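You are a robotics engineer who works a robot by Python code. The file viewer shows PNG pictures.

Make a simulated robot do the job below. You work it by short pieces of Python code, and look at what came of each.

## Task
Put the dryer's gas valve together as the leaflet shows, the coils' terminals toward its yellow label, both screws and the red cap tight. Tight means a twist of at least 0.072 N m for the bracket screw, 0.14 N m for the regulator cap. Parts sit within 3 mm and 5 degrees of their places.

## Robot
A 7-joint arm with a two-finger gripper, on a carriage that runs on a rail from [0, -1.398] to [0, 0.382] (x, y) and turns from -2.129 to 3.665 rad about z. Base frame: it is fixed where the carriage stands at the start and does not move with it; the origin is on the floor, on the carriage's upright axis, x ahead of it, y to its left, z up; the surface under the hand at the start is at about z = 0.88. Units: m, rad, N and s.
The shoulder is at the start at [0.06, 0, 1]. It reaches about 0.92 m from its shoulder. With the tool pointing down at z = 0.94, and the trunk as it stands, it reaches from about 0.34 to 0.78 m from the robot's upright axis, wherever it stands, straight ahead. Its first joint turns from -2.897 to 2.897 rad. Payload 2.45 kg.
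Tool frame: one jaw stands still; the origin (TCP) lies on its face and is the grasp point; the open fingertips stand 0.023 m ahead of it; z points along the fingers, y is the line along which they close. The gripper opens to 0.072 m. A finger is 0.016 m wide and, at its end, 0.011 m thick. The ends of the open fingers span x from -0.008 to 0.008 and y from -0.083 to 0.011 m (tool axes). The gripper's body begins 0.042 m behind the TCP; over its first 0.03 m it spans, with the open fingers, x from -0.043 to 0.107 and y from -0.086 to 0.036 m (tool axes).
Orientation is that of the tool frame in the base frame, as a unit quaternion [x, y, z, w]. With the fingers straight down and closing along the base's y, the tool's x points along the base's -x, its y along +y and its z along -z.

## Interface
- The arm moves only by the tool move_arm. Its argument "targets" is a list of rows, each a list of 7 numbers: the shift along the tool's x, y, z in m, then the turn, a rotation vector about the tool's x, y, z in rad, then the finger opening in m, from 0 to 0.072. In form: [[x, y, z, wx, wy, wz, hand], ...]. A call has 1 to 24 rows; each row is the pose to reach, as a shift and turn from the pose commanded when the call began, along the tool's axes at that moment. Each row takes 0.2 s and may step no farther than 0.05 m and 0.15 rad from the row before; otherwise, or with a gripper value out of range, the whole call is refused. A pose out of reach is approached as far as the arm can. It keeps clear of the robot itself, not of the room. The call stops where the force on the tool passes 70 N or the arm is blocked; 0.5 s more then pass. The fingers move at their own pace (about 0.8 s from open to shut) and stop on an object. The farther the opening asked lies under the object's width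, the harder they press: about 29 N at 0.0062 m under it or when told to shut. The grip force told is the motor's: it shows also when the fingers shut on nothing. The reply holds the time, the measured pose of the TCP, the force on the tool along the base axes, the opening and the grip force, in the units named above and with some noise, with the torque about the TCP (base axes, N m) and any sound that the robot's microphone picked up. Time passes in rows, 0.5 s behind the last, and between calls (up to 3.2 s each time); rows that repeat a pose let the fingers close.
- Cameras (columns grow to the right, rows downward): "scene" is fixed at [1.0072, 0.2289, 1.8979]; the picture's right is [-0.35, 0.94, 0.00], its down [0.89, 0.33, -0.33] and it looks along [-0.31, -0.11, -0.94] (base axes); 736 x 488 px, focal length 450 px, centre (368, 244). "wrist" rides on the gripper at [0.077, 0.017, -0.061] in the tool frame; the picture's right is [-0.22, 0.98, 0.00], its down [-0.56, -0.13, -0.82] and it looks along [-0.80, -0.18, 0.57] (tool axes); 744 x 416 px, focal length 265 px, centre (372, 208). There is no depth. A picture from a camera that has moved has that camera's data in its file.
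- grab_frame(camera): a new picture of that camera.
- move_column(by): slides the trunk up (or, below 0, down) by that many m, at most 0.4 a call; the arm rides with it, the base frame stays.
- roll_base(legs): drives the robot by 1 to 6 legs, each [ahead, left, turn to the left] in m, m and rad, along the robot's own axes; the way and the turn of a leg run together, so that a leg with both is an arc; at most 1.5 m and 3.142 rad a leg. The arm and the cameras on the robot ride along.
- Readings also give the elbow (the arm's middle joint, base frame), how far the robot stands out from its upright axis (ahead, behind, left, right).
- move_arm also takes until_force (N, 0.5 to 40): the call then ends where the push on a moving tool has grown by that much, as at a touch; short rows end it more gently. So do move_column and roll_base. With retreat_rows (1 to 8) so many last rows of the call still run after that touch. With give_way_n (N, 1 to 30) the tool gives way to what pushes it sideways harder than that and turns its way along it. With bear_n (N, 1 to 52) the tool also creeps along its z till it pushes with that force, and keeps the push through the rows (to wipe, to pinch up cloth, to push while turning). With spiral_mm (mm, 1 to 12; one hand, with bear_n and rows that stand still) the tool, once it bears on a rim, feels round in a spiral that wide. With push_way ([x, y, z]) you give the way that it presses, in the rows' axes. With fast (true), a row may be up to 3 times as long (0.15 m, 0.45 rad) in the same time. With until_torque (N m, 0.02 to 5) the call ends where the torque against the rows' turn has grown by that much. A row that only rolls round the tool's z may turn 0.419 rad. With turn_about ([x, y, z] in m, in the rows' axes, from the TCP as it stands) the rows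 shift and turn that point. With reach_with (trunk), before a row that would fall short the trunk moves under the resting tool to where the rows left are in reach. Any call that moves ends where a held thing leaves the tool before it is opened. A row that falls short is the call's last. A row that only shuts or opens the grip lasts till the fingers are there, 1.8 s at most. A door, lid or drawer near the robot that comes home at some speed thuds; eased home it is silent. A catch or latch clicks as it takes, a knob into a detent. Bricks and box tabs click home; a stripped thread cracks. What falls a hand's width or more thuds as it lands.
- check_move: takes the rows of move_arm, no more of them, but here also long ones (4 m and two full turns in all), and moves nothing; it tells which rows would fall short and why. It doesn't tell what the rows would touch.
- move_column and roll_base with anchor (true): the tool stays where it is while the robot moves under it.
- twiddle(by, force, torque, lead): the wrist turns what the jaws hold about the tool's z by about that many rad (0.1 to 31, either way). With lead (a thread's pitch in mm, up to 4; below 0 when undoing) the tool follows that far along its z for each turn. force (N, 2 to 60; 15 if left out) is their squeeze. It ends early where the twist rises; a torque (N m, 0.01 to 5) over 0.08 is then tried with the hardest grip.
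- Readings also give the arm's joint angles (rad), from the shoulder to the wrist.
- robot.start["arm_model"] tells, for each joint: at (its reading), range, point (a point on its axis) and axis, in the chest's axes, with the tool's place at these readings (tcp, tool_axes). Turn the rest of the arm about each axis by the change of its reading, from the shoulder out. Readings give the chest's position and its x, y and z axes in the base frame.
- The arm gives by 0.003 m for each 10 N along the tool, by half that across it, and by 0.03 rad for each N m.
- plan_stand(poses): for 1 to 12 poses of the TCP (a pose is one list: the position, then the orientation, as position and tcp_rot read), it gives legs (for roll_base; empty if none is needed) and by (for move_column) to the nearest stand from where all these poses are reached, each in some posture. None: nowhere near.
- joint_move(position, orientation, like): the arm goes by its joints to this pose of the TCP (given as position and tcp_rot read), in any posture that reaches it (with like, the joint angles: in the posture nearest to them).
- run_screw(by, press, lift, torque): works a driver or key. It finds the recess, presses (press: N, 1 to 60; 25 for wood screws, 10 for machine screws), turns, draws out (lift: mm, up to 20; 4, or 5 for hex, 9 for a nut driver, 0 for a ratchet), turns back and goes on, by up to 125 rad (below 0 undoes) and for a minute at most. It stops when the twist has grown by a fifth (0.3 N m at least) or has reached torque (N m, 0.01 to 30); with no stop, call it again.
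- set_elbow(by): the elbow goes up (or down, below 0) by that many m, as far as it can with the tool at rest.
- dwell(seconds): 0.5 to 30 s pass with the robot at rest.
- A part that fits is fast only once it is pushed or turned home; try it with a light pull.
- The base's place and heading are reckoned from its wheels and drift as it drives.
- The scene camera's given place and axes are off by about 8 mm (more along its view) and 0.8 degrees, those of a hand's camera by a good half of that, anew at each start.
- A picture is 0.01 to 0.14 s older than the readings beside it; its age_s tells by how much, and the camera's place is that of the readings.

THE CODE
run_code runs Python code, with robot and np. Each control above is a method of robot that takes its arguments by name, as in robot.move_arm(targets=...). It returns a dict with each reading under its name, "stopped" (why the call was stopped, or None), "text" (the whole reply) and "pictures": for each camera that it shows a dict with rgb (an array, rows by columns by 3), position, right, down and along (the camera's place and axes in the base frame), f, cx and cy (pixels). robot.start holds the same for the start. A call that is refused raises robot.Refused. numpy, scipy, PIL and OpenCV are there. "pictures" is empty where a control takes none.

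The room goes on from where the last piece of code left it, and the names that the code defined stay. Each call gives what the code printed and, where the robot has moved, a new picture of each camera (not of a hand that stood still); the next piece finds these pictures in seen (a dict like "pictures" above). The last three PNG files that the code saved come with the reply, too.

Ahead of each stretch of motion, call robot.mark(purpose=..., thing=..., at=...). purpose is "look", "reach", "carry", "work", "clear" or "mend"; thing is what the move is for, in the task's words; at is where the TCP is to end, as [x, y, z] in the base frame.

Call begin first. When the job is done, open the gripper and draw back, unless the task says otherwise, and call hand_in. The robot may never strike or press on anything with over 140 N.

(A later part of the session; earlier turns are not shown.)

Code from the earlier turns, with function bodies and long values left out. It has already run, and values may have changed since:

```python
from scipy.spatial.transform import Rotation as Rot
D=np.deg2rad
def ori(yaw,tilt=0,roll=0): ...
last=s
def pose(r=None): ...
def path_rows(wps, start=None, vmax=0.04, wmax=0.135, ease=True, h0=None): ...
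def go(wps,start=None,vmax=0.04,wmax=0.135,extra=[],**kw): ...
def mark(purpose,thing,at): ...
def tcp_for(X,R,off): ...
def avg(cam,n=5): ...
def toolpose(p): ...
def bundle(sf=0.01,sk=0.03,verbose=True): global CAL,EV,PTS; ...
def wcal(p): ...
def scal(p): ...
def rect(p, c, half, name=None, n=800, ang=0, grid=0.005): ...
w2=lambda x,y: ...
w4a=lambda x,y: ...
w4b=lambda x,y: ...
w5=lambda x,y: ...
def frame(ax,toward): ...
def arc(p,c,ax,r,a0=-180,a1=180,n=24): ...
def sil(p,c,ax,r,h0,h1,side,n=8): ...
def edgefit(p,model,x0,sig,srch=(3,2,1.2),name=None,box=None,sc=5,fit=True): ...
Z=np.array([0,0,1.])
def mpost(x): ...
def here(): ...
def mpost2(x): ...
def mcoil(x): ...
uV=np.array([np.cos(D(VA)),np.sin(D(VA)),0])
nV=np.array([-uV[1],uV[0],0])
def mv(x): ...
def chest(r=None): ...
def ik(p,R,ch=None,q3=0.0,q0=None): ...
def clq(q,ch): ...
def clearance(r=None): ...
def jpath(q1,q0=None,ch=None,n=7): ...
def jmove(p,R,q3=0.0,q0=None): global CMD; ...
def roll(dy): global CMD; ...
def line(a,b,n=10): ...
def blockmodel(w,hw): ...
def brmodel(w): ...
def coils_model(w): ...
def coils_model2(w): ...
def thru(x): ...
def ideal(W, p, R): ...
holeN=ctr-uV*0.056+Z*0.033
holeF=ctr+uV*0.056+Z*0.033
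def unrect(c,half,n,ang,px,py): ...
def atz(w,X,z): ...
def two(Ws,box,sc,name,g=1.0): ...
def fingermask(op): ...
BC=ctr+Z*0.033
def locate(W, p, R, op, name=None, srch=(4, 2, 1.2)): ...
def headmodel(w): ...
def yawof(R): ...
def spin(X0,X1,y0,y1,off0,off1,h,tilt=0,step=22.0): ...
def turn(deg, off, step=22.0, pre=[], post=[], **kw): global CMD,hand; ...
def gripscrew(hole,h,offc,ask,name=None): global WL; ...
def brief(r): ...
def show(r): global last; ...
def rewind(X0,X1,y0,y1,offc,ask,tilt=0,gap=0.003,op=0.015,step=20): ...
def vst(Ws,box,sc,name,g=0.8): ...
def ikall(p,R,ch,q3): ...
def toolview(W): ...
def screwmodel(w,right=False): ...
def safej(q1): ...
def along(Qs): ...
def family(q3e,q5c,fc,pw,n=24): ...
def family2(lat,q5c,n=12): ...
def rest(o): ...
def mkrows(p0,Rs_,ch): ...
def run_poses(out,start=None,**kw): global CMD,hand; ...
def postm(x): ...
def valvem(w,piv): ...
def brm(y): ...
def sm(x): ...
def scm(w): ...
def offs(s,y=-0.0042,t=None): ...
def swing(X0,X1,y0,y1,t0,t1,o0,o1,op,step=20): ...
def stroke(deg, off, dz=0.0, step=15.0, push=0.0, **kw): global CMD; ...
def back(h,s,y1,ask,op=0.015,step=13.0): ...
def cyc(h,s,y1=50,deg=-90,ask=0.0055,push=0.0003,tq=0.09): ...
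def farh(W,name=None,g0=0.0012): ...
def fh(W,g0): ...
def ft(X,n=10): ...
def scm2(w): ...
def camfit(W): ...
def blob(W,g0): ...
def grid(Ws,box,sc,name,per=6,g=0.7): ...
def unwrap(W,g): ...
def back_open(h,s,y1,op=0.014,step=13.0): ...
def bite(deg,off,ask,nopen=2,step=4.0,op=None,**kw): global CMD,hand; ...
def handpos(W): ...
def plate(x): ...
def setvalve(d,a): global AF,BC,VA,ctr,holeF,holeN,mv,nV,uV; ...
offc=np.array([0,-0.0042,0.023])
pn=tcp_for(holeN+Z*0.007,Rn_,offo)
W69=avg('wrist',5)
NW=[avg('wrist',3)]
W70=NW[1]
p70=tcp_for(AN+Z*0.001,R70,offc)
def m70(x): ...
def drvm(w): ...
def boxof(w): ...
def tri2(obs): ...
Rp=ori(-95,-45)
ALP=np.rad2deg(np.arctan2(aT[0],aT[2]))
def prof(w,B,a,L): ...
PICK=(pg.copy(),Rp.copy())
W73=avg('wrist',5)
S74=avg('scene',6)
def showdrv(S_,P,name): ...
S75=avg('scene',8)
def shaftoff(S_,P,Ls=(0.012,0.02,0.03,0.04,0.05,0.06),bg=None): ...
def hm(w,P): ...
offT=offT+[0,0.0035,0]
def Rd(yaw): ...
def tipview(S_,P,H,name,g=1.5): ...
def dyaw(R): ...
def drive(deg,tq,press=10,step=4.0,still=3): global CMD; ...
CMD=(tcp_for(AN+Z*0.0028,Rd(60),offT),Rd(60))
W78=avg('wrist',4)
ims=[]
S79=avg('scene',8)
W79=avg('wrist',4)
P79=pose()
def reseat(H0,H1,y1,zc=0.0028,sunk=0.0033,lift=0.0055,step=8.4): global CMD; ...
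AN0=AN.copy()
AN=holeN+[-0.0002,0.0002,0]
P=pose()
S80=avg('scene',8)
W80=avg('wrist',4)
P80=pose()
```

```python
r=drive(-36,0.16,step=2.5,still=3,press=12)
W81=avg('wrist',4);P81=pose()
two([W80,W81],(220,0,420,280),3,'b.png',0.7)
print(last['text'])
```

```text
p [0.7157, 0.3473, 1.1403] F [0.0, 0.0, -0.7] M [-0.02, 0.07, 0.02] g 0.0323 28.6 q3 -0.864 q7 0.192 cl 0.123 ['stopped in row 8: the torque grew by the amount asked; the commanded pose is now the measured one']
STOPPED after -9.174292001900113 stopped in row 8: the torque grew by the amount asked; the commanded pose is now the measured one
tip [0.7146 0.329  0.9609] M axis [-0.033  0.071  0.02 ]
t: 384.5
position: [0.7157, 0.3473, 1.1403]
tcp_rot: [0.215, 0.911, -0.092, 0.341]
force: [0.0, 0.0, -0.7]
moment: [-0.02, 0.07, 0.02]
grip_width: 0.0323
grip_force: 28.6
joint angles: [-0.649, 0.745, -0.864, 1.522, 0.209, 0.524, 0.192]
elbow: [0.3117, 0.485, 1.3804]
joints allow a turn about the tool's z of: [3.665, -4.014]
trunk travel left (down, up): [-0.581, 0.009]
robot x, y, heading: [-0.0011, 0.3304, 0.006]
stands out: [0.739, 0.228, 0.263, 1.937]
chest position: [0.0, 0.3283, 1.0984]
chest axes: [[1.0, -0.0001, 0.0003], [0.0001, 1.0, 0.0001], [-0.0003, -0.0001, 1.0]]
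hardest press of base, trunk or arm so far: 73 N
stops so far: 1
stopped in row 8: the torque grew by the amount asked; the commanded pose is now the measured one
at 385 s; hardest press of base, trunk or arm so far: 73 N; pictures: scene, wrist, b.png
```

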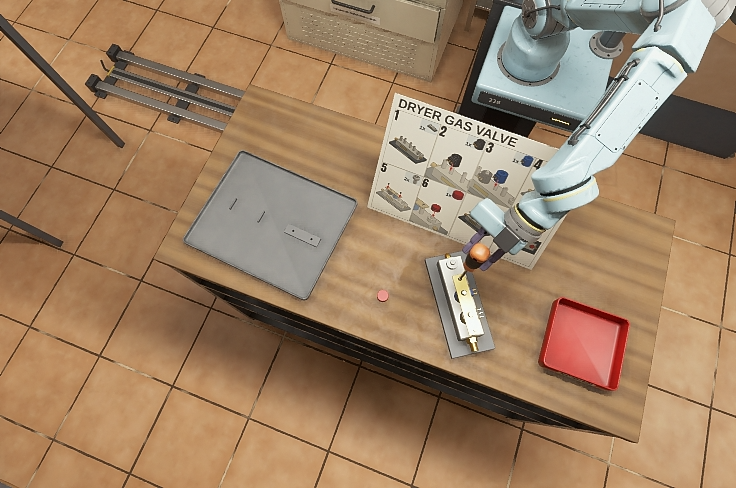

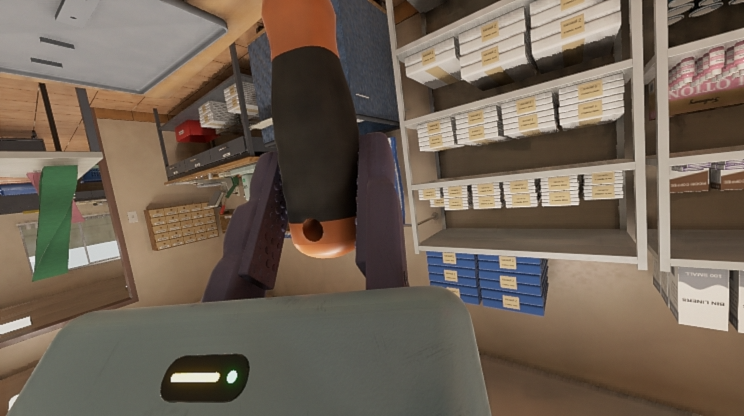

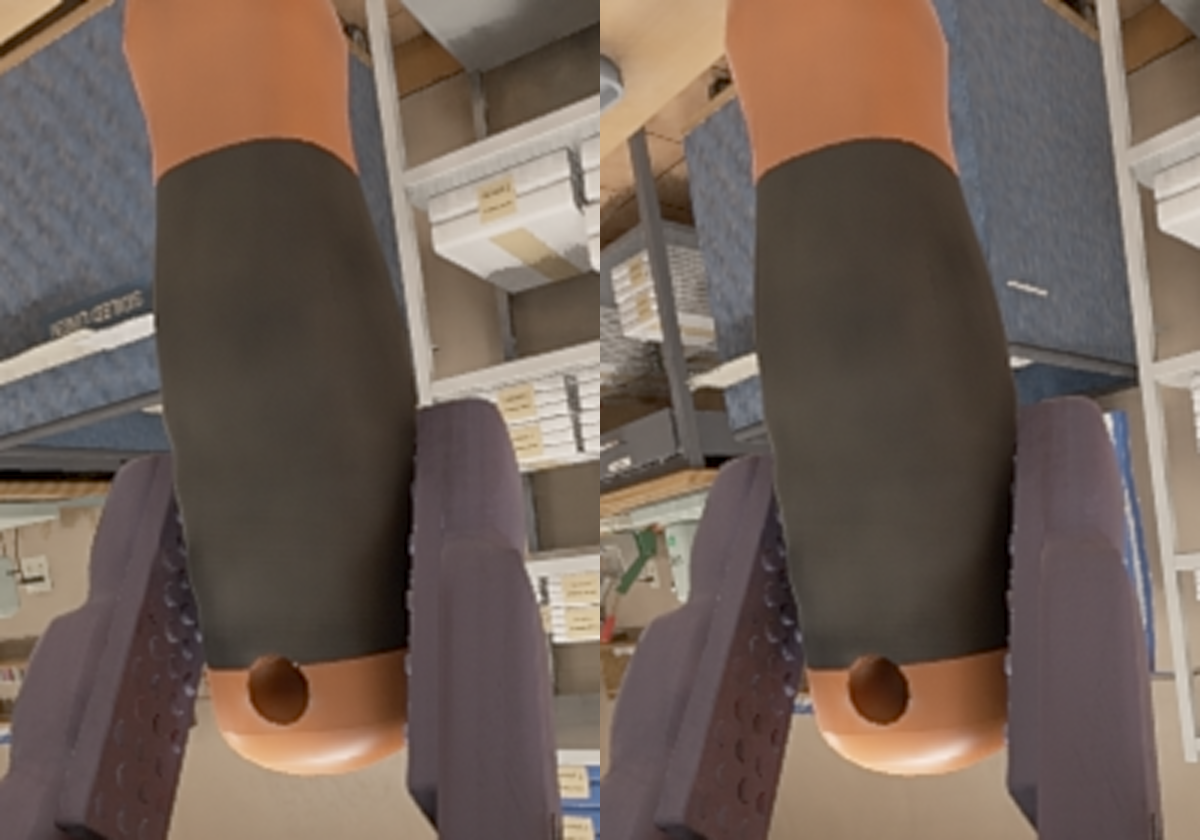

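```python
for y_,q3 in ((58,0.4),(58,0.8),(-20,-0.6),(-30,-0.6),(-30,-0.9),(-40,-0.7),(-40,-1.0),(-46,-0.8)):
    R_=Rd(y_);q,e=ik(tcp_for(holeF+Z*0.002,R_,offT),R_,q3=q3,q0=[0,0.8,0,1.2,0,0.8,-D(y_)]);print(y_,q.round(2),round(e,4),clq(q,chest()))
eb=np.array([np.cos(D(ALP)),0,-np.sin(D(ALP))]);offT=offT+eb*0.001
y0=dyaw(CMD[1]);CMD=(tcp_for(holeN+Z*0.0018,P81[1],offT),P81[1])
wps=[(tcp_for(holeN+Z*0.014,Rd(y0),offT),Rd(y0),0.0),(tcp_for(BC-uV*0.01+Z*0.022,Rd(25),offT),Rd(25),0.0),(tcp_for(holeF-uV*0.008+Z*0.018,Rd(52),offT),Rd(52),0.0),(tcp_for(holeF+Z*0.010,Rd(57),offT),Rd(57),0.0)]
mark('carry','screwdriver',wps[-1][0])
r=go(wps,start=CMD,vmax=0.02)
S82=avg('scene',8);P82=pose();print(P82[0]+P82[1]@offT-holeF)
print(shaftoff(S82,CMD,bg=S74))
tipview(S82,CMD,holeF,'a.png',1.0);tipview(S75,CMD,holeF,'b.png',1.5)
```

```text
58 [ 0.21  0.93  0.4   0.92  0.04  1.12 -1.5 ] 0.0 0.107
58 [ 0.35  1.01  0.8   0.92 -0.38  1.1  -1.29] 0.0 0.089
-20 [-0.46  0.9  -0.6   1.05 -0.04  0.75  0.27] 0.0 0.123
-30 [-0.45  0.95 -0.6   0.94 -0.23  0.9   0.49] 0.0 0.108
-30 [-0.55  1.02 -0.9   0.94  0.13  0.93  0.3 ] 0.0 0.09
-40 [-0.46  1.04 -0.7   0.79 -0.26  1.12  0.58] 0.0 0.081
-40 [-0.53  1.11 -1.    0.79  0.06  1.15  0.43] 0.0 0.063
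-46 [-0.46  1.11 -0.8   0.66 -0.24  1.28  0.6 ] 0.0 0.057
  p [0.79, 0.3938, 1.15] F [0.9, -0.2, -0.2] M [0.01, -0.02, 0.03] g 0.0323 29.1 q3 0.394 q7 -1.478 cl 0.114 []
[-0.0001  0.0002  0.0116]
(array([-0.617, -0.787, -0.   ]), [0.45, -0.43, -0.06, -0.33, -0.71, -0.55])
at 388 s; hardest press of base, trunk or arm so far: 73 N; pictures: scene, wrist, a.png, b.png
```

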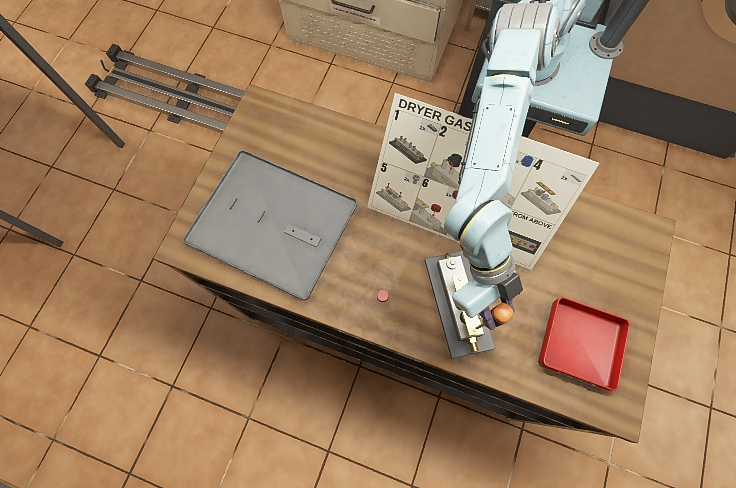

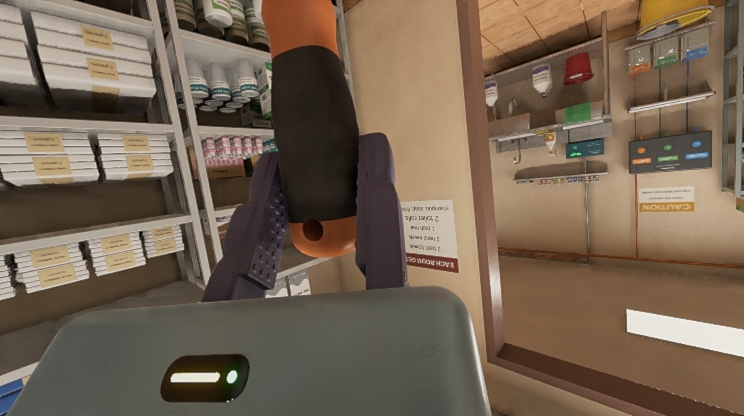

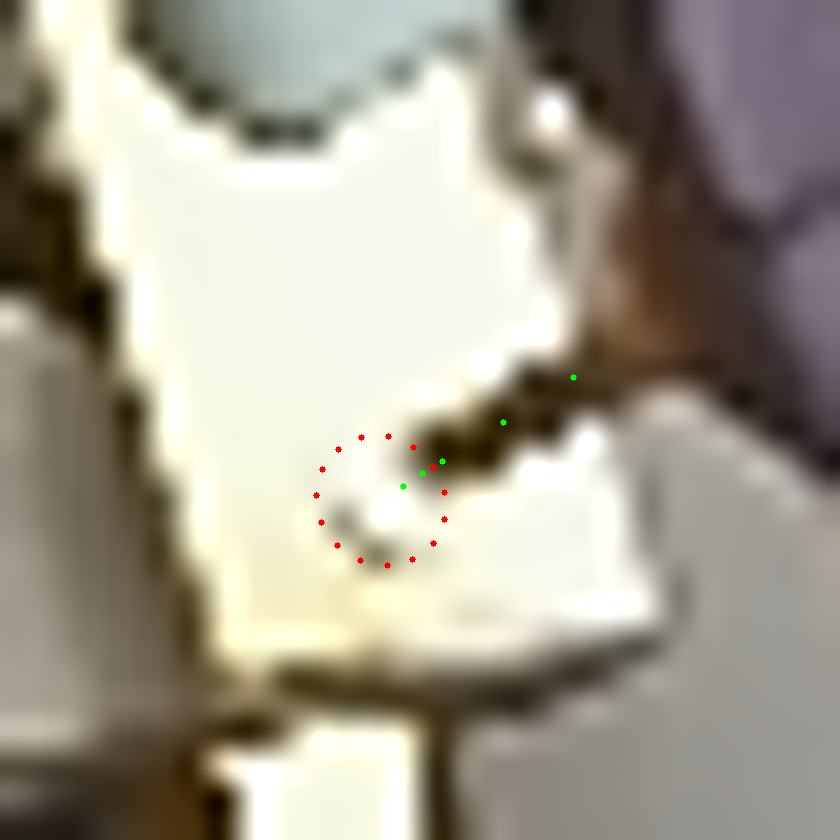

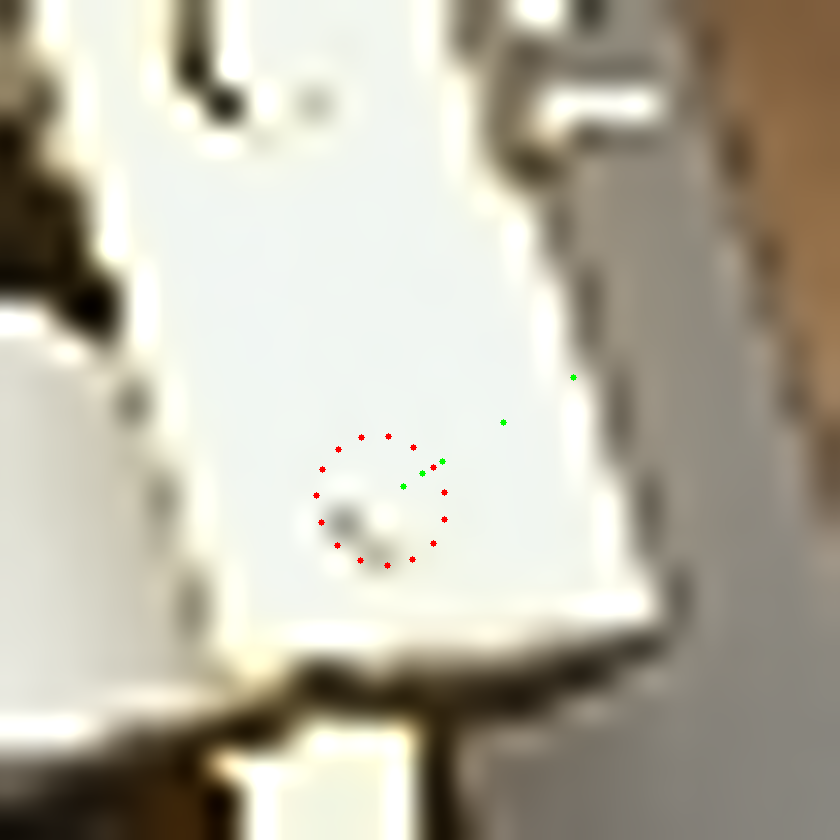

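```python
AF=holeF+[0.0004,0.0002,0];Rf_=Rd(57)
mark('work','far bracket screw',tcp_for(AF+Z*0.002,Rf_,offT))
r=run_poses([(tcp_for(AF+Z*z,Rf_,offT),Rf_,0.0) for z in np.arange(0.008,-0.0051,-0.0016)],start=CMD,until_force=6)
P=pose();T=P[0]+P[1]@offT-holeF;print(T)
S83=avg('scene',6);tipview(S83,P,holeF,'b.png',1.0)
CMD=(tcp_for(AF+Z*0.002,Rf_,offT),Rf_)
if r['stopped'] and 0.0012<T[2]<0.0045:
    r=drive(-94,0.14,step=4.3,still=2,press=12)
    S84=avg('scene',6);tipview(S84,pose(),holeF,'a.png',1.0)
```

```text
p [0.7902, 0.3923, 1.1425] F [0.0, 0.2, 2.0] M [0.01, 0.04, 0.01] g 0.0323 28.6 q3 0.398 q7 -1.477 cl 0.112 ["stopped in row 8: the force on the tool changed by as much as was asked; the commanded pose now lies on the row's line, as far along as the tool got"]
STOPPED
[ 0.0002 -0.0015  0.0041]
  p [0.7913, 0.3973, 1.143] F [-0.4, 0.4, 0.2] M [-0.04, 0.11, -0.03] g 0.0323 29.1 q3 0.361 q7 -1.326 cl 0.126 ['stopped in row 6: the torque grew by the amount asked; the commanded pose is now the measured one']
STOPPED after -8.2386496411834 stopped in row 6: the torque grew by the amount asked; the commanded pose is now the measured one
tip [0.8089 0.3923 0.9636] M axis [-0.111  0.042 -0.035]
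at 391 s; hardest press of base, trunk or arm so far: 73 N; pictures: scene, wrist, b.png, a.png
```

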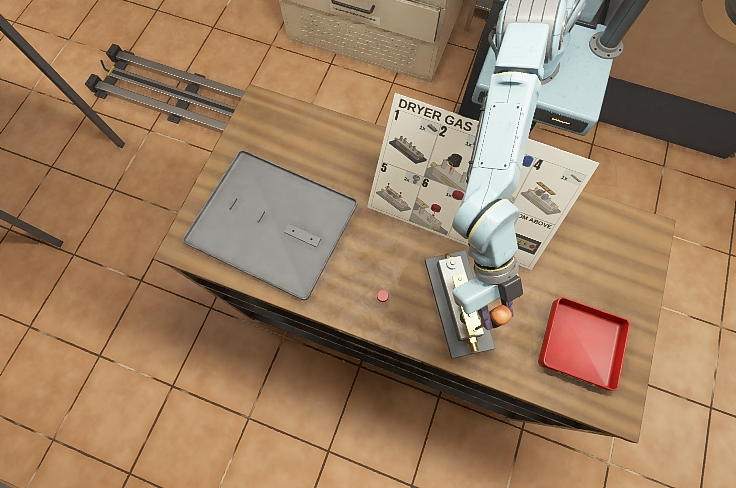

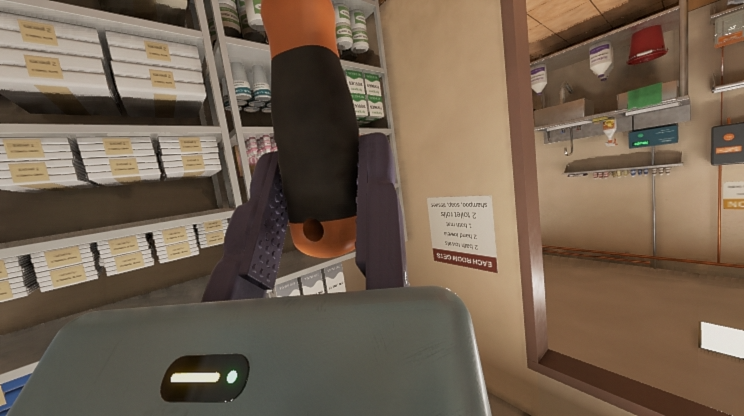

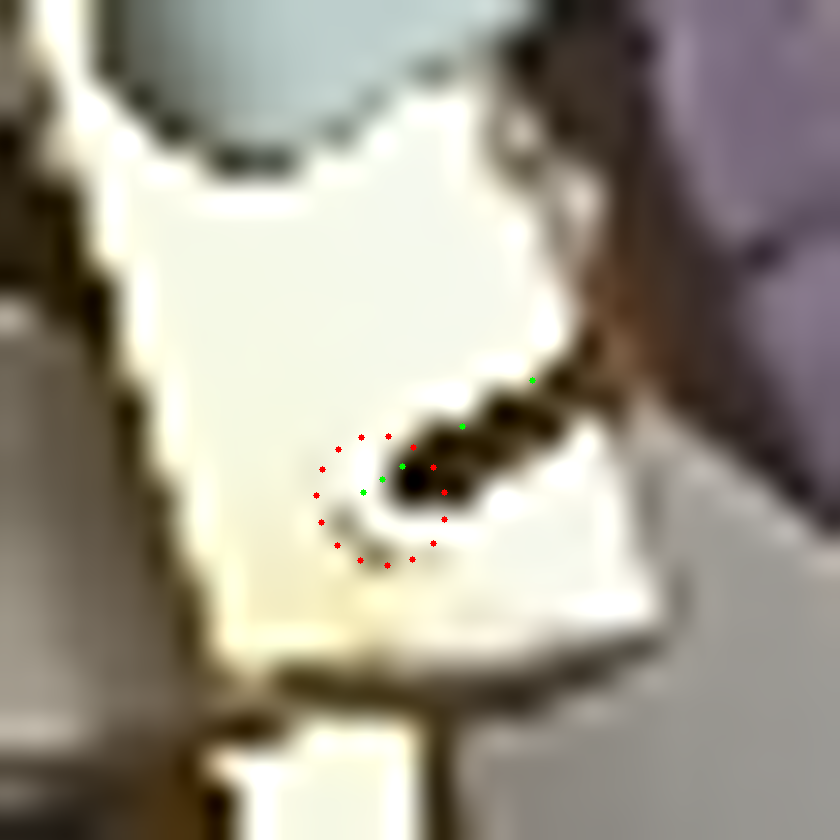

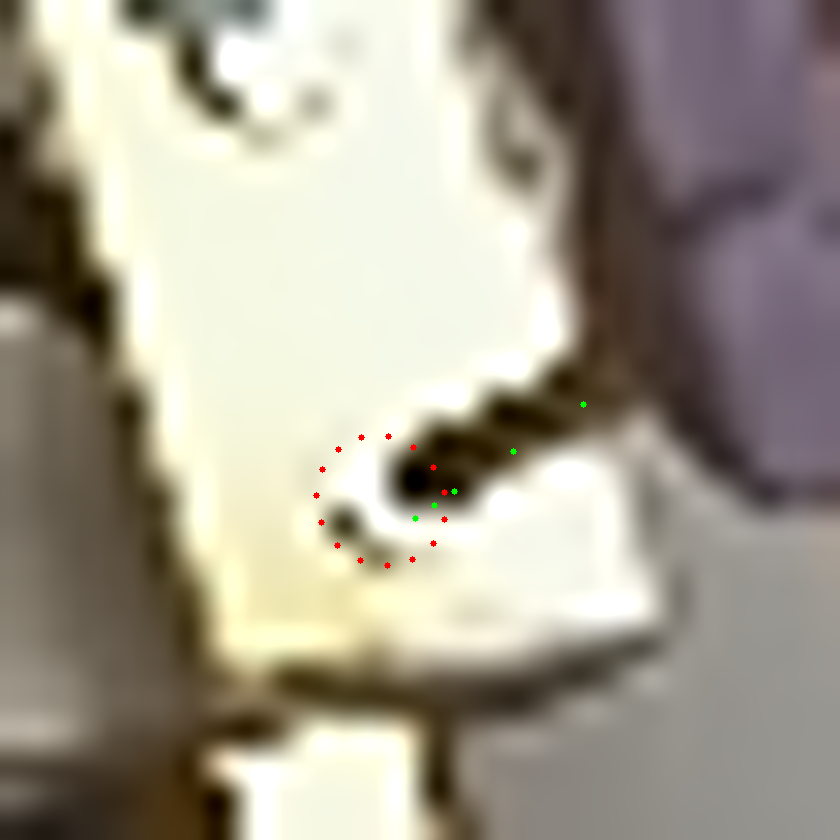

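```python
r=drive(-36,0.16,step=2.5,still=3,press=12)
W85=avg('wrist',4);P85=pose()
two([W81,W85],(220,0,420,280),3,'b.png',0.7)
print(last['text'])
```

```text
p [0.7913, 0.3965, 1.1404] F [-0.6, -0.1, 2.8] M [-0.03, 0.05, 0.01] g 0.0323 28.7 q3 0.349 q7 -1.267 cl 0.134 ['stopped in row 6: the torque grew by the amount asked; the commanded pose is now the measured one']
STOPPED after -3.155027709997455 stopped in row 6: the torque grew by the amount asked; the commanded pose is now the measured one
tip [0.8108 0.3907 0.9612] M axis [ 0.004 -0.003  0.015]
t: 392.9
position: [0.7913, 0.3965, 1.1404]
tcp_rot: [-0.366, 0.858, 0.128, 0.338]
force: [-0.6, -0.1, 2.8]
moment: [-0.03, 0.05, 0.01]
grip_width: 0.0323
grip_force: 28.7
joint angles: [0.19, 0.848, 0.349, 1.079, 0.143, 0.852, -1.267]
elbow: [0.3834, 0.2793, 1.3407]
joints allow a turn about the tool's z of: [4.887, -2.269]
trunk travel left (down, up): [-0.581, 0.009]
robot x, y, heading: [-0.0011, 0.3304, 0.006]
stands out: [0.837, 0.228, 0.263, 1.937]
chest position: [0.0, 0.3285, 1.0985]
chest axes: [[1.0, -0.0001, 0.0003], [0.0001, 1.0, -0.0001], [-0.0003, 0.0001, 1.0]]
hardest press of base, trunk or arm so far: 73 N
stops so far: 1
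stopped in row 6: the torque grew by the amount asked; the commanded pose is now the measured one
at 393 s; hardest press of base, trunk or arm so far: 73 N; pictures: scene, wrist, b.png
```

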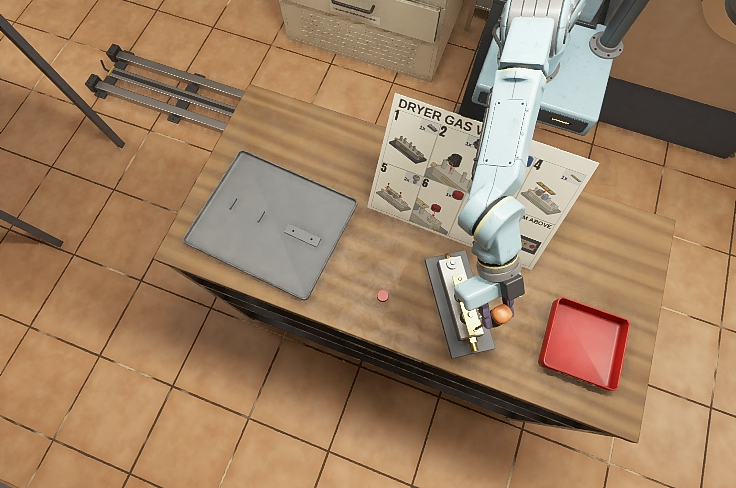

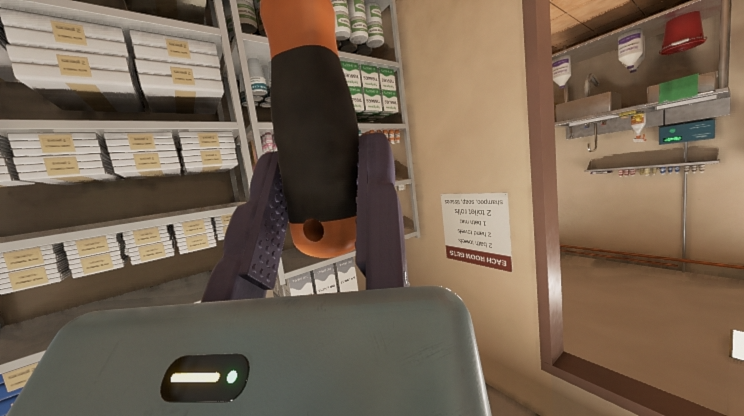

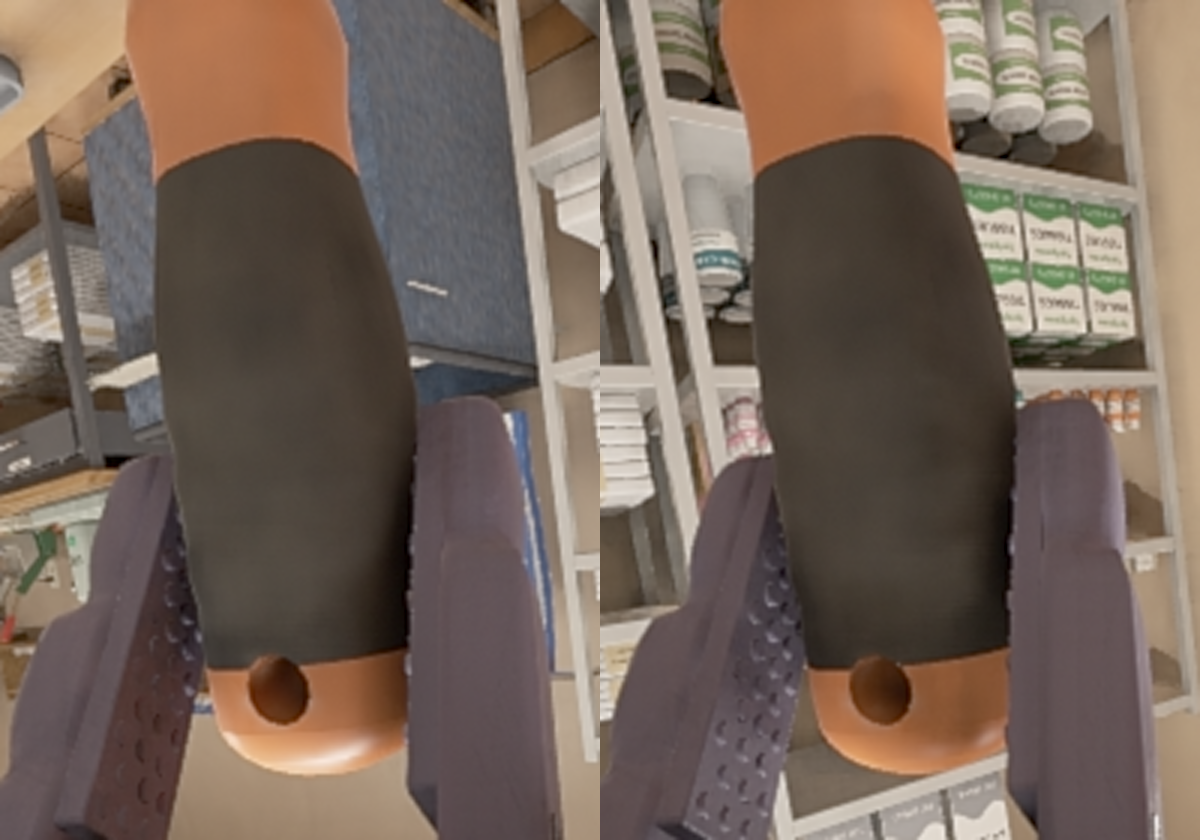

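```python
CMD=(tcp_for(holeF+Z*0.002,P85[1],offT),P85[1]);y0=dyaw(CMD[1])
mark('carry','screwdriver',PICK[0])
r=go([(CMD[0]+Z*0.025,Rd(y0),0.0),(tcp_for([0.75,0.31,1.005],Rd(y0-5),offT),Rd(y0-5),0.0)],start=CMD,vmax=0.03)
assert not r['stopped']
r=roll(-0.38)
CMD=pose()
Rw2=CMD[1];Rmid=Rp@Rot.from_rotvec(Rot.from_matrix(Rp.T@Rw2).as_rotvec()*0.38).as_matrix()
outb=path_rows([(np.array([0.675,-0.175,1.085]),Rmid,0.0),(PICK[0]+Z*0.04,Rp,0.0),(PICK[0]+Z*0.012,Rp,0.0)],CMD,0.03,0.14)
print(len(outb))
for o in outb[::2]: print(o[0].round(3),(o[0]+o[1]@offT).round(3))
t_=robot.check_move(targets=mkrows(*CMD,outb))['text'];print(t_)
TT=np.array([o[0]+o[1]@offT for o in outb])
if 'every row' in t_ and TT[:,1].max()<0.02:
    r=run_poses(outb,start=CMD)
    W86=avg('wrist',3);two([W73,W86],(150,0,600,300),1.6,'a.png')
```

```text
p [0.7384, 0.3193, 1.185] F [0.2, 0.3, -1.3] M [-0.01, 0.04, 0.0] g 0.0323 29.1 q3 0.358 q7 -1.293 cl 0.17 []
  p [0.7383, -0.0591, 1.1864] F [0.5, 0.0, -1.1] M [0.0, 0.03, 0.01] g 0.0323 28.8 q3 0.358 q7 -1.292 cl 0.252 []
[ 0.7347 -0.0617  1.1845] [-0.0009 -0.0511  1.0979] 0.252
21
[ 0.735 -0.064  1.182] [ 0.741 -0.069  1.001]
[ 0.725 -0.084  1.164] [ 0.7   -0.071  0.986]
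[ 0.714 -0.104  1.147] [ 0.664 -0.068  0.978]
[ 0.703 -0.123  1.13 ] [ 0.635 -0.061  0.975]
[ 0.692 -0.143  1.113] [ 0.614 -0.054  0.977]
[ 0.682 -0.163  1.096] [ 0.602 -0.047  0.983]
[ 0.672 -0.178  1.071] [ 0.599 -0.039  0.983]
[ 0.663 -0.187  1.033] [ 0.607 -0.028  0.97 ]
[ 0.655 -0.196  0.996] [ 0.621 -0.024  0.955]
[ 0.646 -0.206  0.958] [ 0.641 -0.027  0.936]
[ 0.644 -0.208  0.921] [ 0.646 -0.028  0.903]
every row is in reach
  p [0.6448, -0.2088, 0.921] F [0.2, 0.0, -0.6] M [-0.06, -0.01, -0.04] g 0.0323 28.6 q3 -0.161 q7 0.246 cl 0.211 []
at 402 s; hardest press of base, trunk or arm so far: 73 N; pictures: scene, wrist, a.png
```

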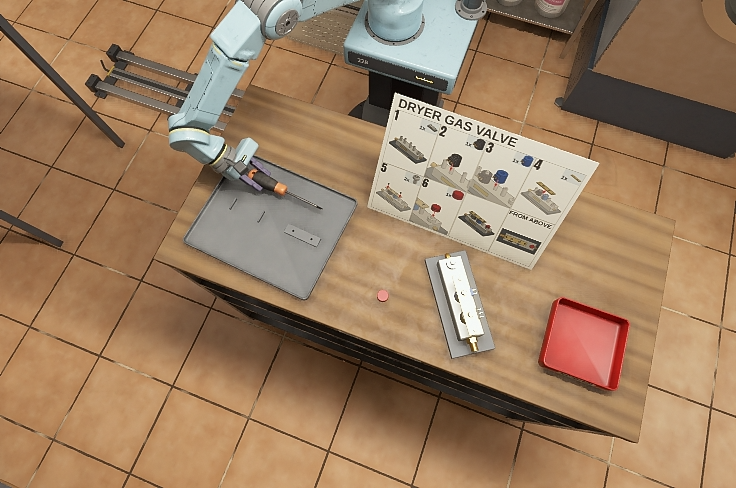

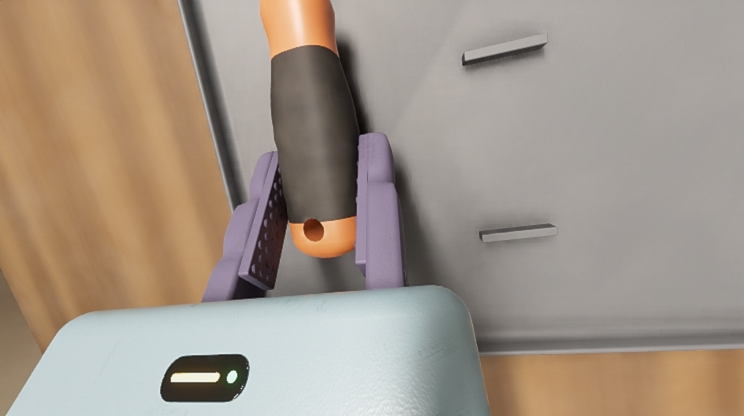

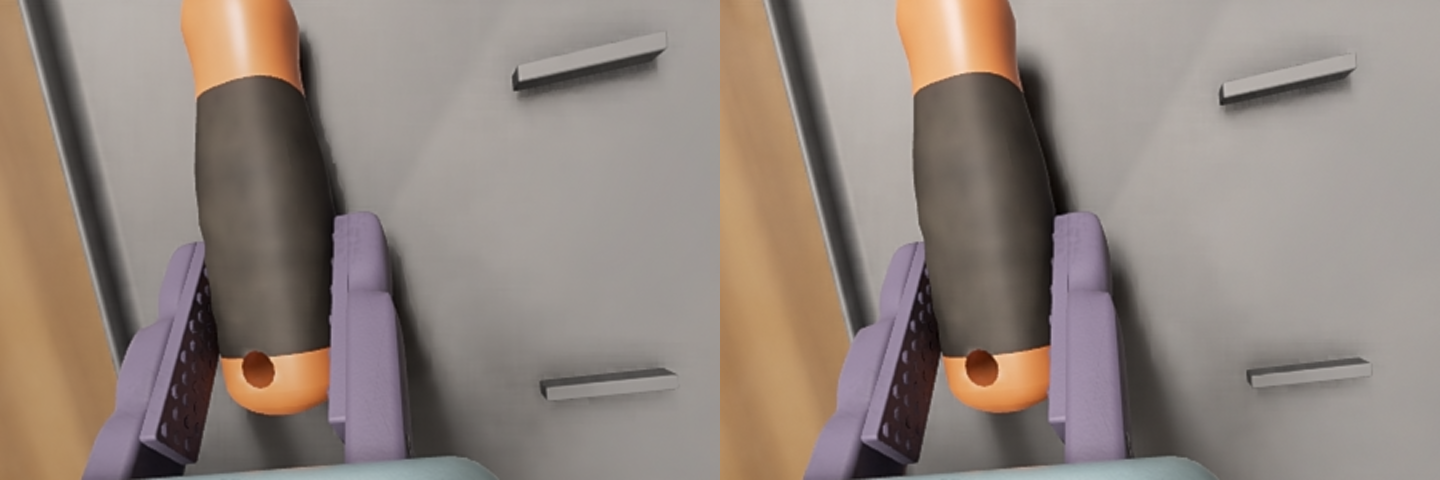

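```python
w69=ideal(W69,pn,toolpose(W69)[1]);w70=ideal(W70,p70,toolpose(W70)[1]);wN0=ideal(NW[0],tcp_for(holeN+Z*0.0011,ori(108),offc),toolpose(NW[0])[1])
ST=holeN-uV*0.04;
def studm(w):
    # x: cx,cy, boss r, boss top z, stud r, stud top z
    return lambda x:[arc(w,np.r_[x[:2],0.926],Z,x[2],-70,70,14),arc(w,np.r_[x[:2],x[3]],Z,x[2],-100,100,20),arc(w,np.r_[x[:2],x[3]],Z,x[4],-70,70,10),arc(w,np.r_[x[:2],x[5]],Z,x[4],-100,100,14)]
x0s=[*ST[:2],0.013,0.938,0.006,0.945]
edgefit(w69,studm(w69),x0s,None,name='a.png',fit=False)
edgefit(w70,studm(w70),x0s,None,name='b.png',fit=False)
wc=ideal(NW[2],tcp_for(holeN+Z*0.001,ori(108-214.33),offc),toolpose(NW[2])[1])
def capm(w):
    return lambda x:[arc(w,np.r_[x[:2],x[4]],Z,x[2],-80,80,14),arc(w,np.r_[x[:2],x[3]],Z,x[2],100,260,16)]
edgefit(wc,capm(wc),[0.7934,0.1822,0.0125,0.895,0.881],None,name='c.png',fit=False)
```

```text
at 402 s; hardest press of base, trunk or arm so far: 73 N; pictures: a.png, b.png, c.png
```

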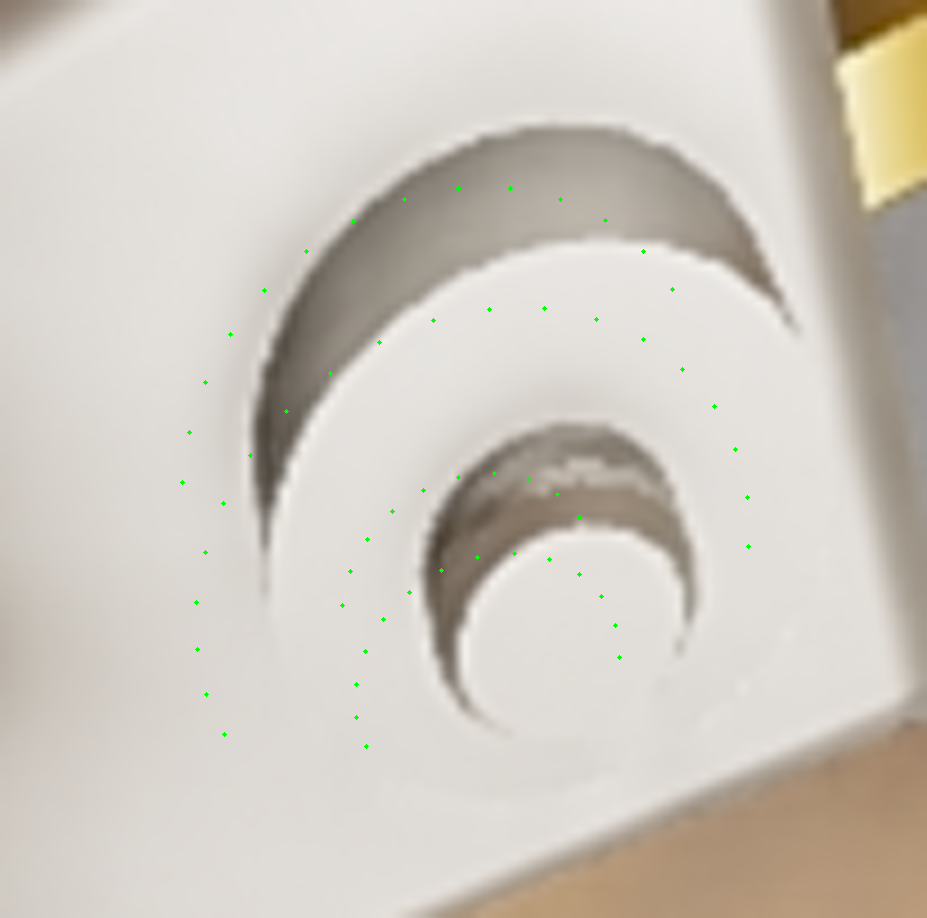

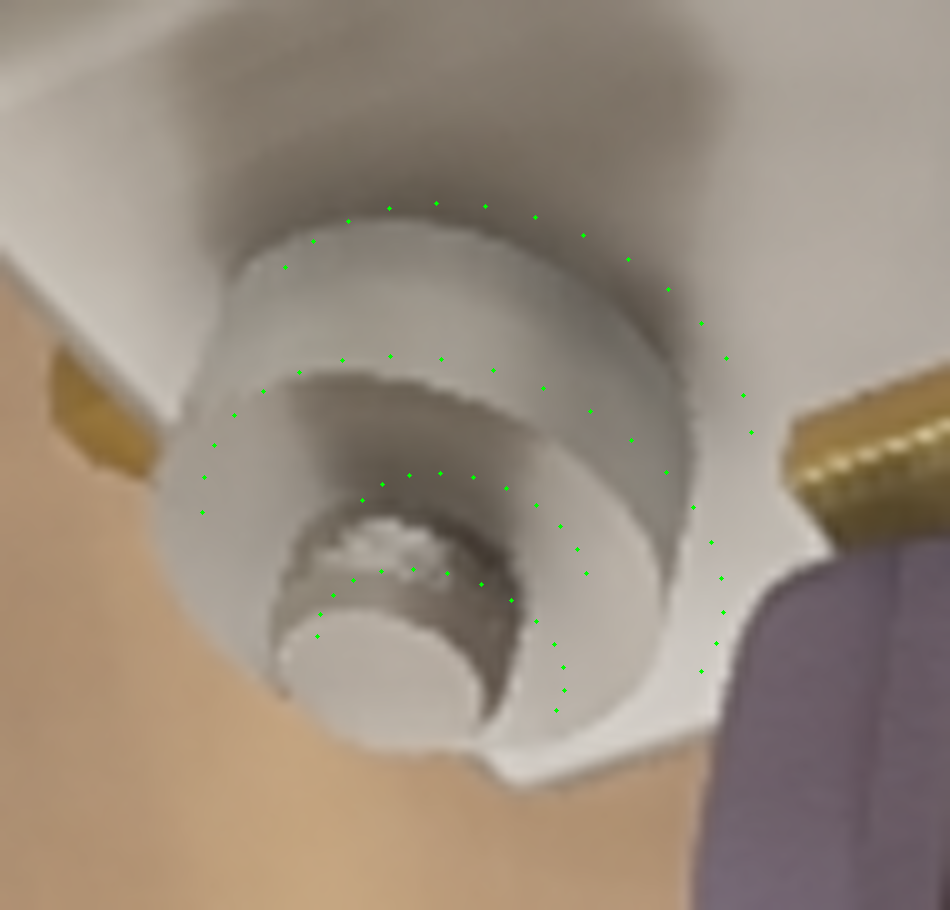

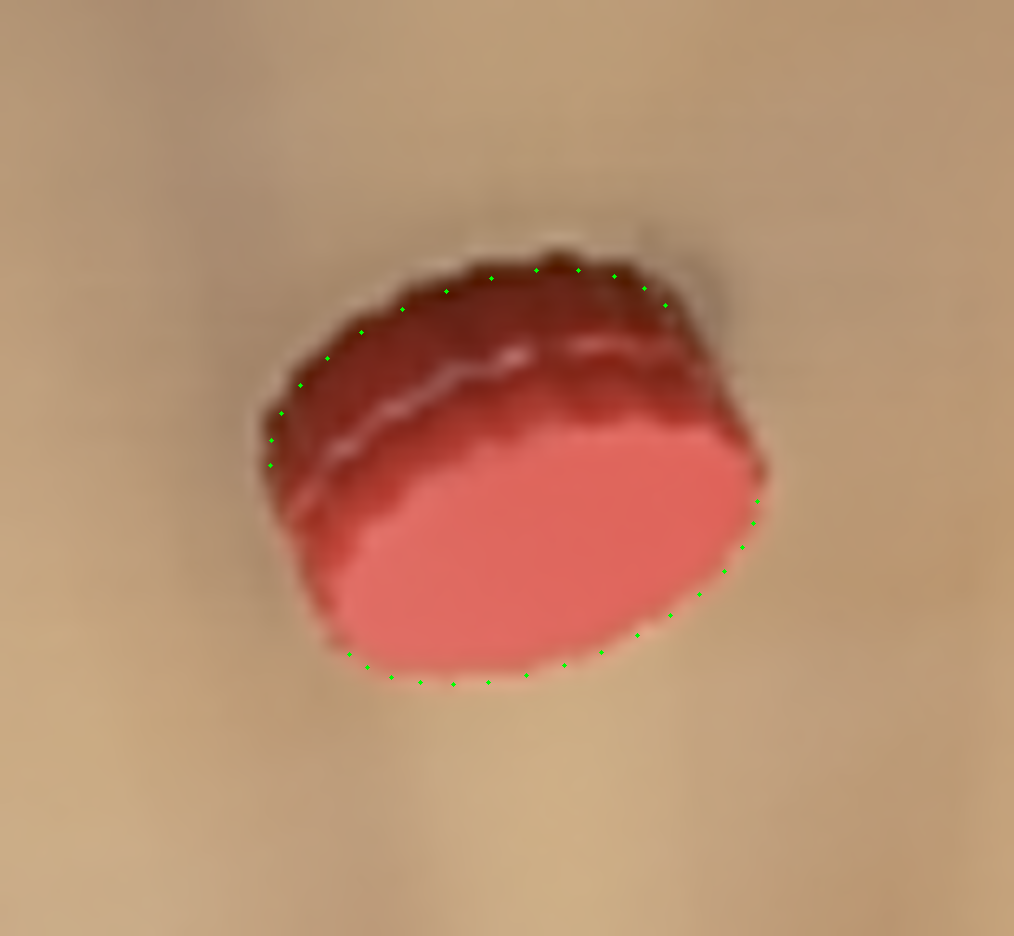

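```python
ST=holeN-uV*0.044
def studm(w):
    return lambda x:[arc(w,np.r_[x[:2],0.926],Z,x[2],-70,70,14),arc(w,np.r_[x[:2],x[3]],Z,x[2],-80,80,20),arc(w,np.r_[x[:2],x[3]],Z,x[4],-70,70,10),arc(w,np.r_[x[:2],x[5]],Z,x[6],-100,100,14)]
x0s=[*ST[:2],0.013,0.938,0.006,0.946,0.0052];sg=[.002,.002,.001,.002,.001,.002,.001]
xa=edgefit(w69,studm(w69),x0s,sg,name='a.png');xb=edgefit(w70,studm(w70),x0s,sg,name='b.png');xc=edgefit(wN0,studm(wN0),x0s,sg)
for x in (xa,xb,xc): d=np.r_[x[:2],0.959]-holeN;print(d@uV,d@nV)
def capm(w):
    return lambda x:[arc(w,np.r_[x[:2],x[4]],Z,x[2],-80,80,14),arc(w,np.r_[x[:2],x[3]],Z,x[2],n=30)]
for w in (wc,w70,scal(S74)): edgefit(w,capm(w),[0.7934,0.1822,0.0125,0.895,0.881],[.002,.002,.001,.001,.00001],name='c.png' if w is wc else None)
for ry in (0.18,0.26):
  for t in (0,8,12,16,20,24):
    R_=ori(-5 if ry>0.2 else 0,t);c_=np.array([0,ry,1.098]);q,e=ik(tcp_for([0.7934,0.1822,0.89],R_,[0,-0.0125,0.018]),R_,ch=c_,q3=0,q0=[0,1,0,1,0,1,0]);print(ry,t,q.round(2),round(e,4),clq(q,c_))
for t in (0,12,18):
  for y_ in (120,90,60,0,-60,-90,-120):
    R_=ori(y_,t);c_=np.array([0,0.28,1.098]);q,e=ik(tcp_for(np.r_[ST[:2],0.947],R_,[0,-0.0125,0.018]),R_,ch=c_,q3=np.clip((0.25+t*0.015)*D(y_),-0.75,0.75),q0=[0,1,0,1.2,0,1,-D(y_)]);print(t,y_,q.round(2),round(e,4),clq(q,c_))
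```

```text
fit [0.6775 0.3048 0.013  0.9375 0.0055 0.9455 0.005 ] rms px 0.2 used 0.98
fit [0.6776 0.3061 0.013  0.938  0.0054 0.9459 0.0051] rms px 0.28 used 0.93
fit [0.6775 0.3045 0.0129 0.9375 0.0054 0.9454 0.005 ] rms px 0.26 used 0.98
-0.04406704382265206 -0.0006897730127820198
-0.043243560363812855 0.00024623047297524974
-0.04418589654924742 -0.0009993963711153533
fit [0.7933 0.1832 0.0128 0.8951 0.881 ] rms px 0.31 used 0.98
fit [0.793  0.1839 0.0125 0.8949 0.881 ] rms px 0.35 used 0.84
fit [0.7913 0.1816 0.0121 0.8862 0.881 ] rms px 0.22 used 1.0
0.18 0 [-0.02  1.46 -0.    0.28 -0.51  1.68 -0.49] 0.0 -0.053
0.18 8 [-0.02  1.24 -0.    0.77 -0.32  1.16 -0.29] 0.0 -0.018
0.18 12 [-0.02  1.19 -0.    0.89 -0.27  0.99 -0.24] 0.0 0.002
0.18 16 [-0.02  1.15 -0.    1.   -0.23  0.83 -0.19] 0.0 0.017
0.18 20 [-0.02  1.12 -0.    1.09 -0.19  0.68 -0.14] 0.0 0.026
0.18 24 [-0.02  1.1  -0.    1.17 -0.16  0.53 -0.1 ] 0.0 0.032
0.26 0 [ 0.09  1.49 -0.    0.21 -0.52  1.71 -0.53] 0.0142 -0.055
0.26 8 [ 0.09  1.26 -0.    0.73 -0.32  1.19 -0.33] 0.0 -0.024
0.26 12 [ 0.09  1.21 -0.    0.86 -0.27  1.01 -0.27] 0.0 -0.003
0.26 16 [ 0.09  1.17 -0.    0.97 -0.22  0.85 -0.22] 0.0 0.012
0.26 20 [ 0.09  1.13 -0.    1.06 -0.18  0.69 -0.18] 0.0 0.022
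0.26 24 [ 0.09  1.11 -0.    1.14 -0.14  0.55 -0.14] 0.0 0.029
0 120 [ 0.26  0.94  0.52  1.41 -0.82  1.1  -2.  ] 0.0 0.072
0 90 [ 0.18  0.91  0.39  1.41 -0.68  1.05 -1.53] 0.0 0.075
0 60 [ 0.1   0.89  0.26  1.4  -0.54  1.03 -1.08] 0.0 0.077
0 0 [-0.06  0.9  -0.    1.35 -0.28  1.04 -0.22] 0.0 0.079
0 -60 [-0.19  0.94 -0.26  1.29 -0.04  1.1   0.63] 0.0 0.077
0 -90 [-0.25  0.96 -0.39  1.29  0.08  1.14  1.05] 0.0 0.074
0 -120 [-0.3   0.98 -0.52  1.3   0.2   1.17  1.47] 0.0 0.069
12 120 [ 0.41  1.05  0.75  1.3  -0.87  1.29 -2.12] 0.0 0.053
12 90 [ 0.4   0.98  0.68  1.42 -0.72  1.06 -1.56] 0.0 0.063
12 60 [ 0.28  0.88  0.45  1.51 -0.47  0.82 -1.08] 0.0 0.067
12 0 [-0.07  0.82 -0.    1.55 -0.19  0.66 -0.08] 0.0 0.066
12 -60 [-0.36  0.94 -0.45  1.39 -0.01  0.92  0.74] 0.0 0.065
12 -90 [-0.44  1.04 -0.68  1.27  0.11  1.17  1.06] 0.0 0.052
12 -120 [-0.43  1.11 -0.75  1.17  0.12  1.39  1.45] 0.0 0.038
18 120 [ 0.42  1.09  0.75  1.25 -0.79  1.36 -2.23] 0.0 0.044
18 90 [ 0.47  1.02  0.75  1.41 -0.68  1.05 -1.61] 0.0 0.054
18 60 [ 0.37  0.9   0.54  1.55 -0.43  0.73 -1.09] 0.0 0.058
18 0 [-0.07  0.79 -0.    1.64 -0.17  0.47 -0.  ] 0.0 0.055
18 -60 [-0.45  0.95 -0.54  1.43 -0.    0.85  0.81] 0.0 0.055
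18 -90 [-0.5   1.08 -0.75  1.26  0.07  1.18  1.1 ] 0.0 0.041
18 -120 [-0.43  1.14 -0.75  1.1  -0.01  1.48  1.49] 0.0 0.027
at 402 s; hardest press of base, trunk or arm so far: 73 N; pictures: a.png, b.png, c.png
```

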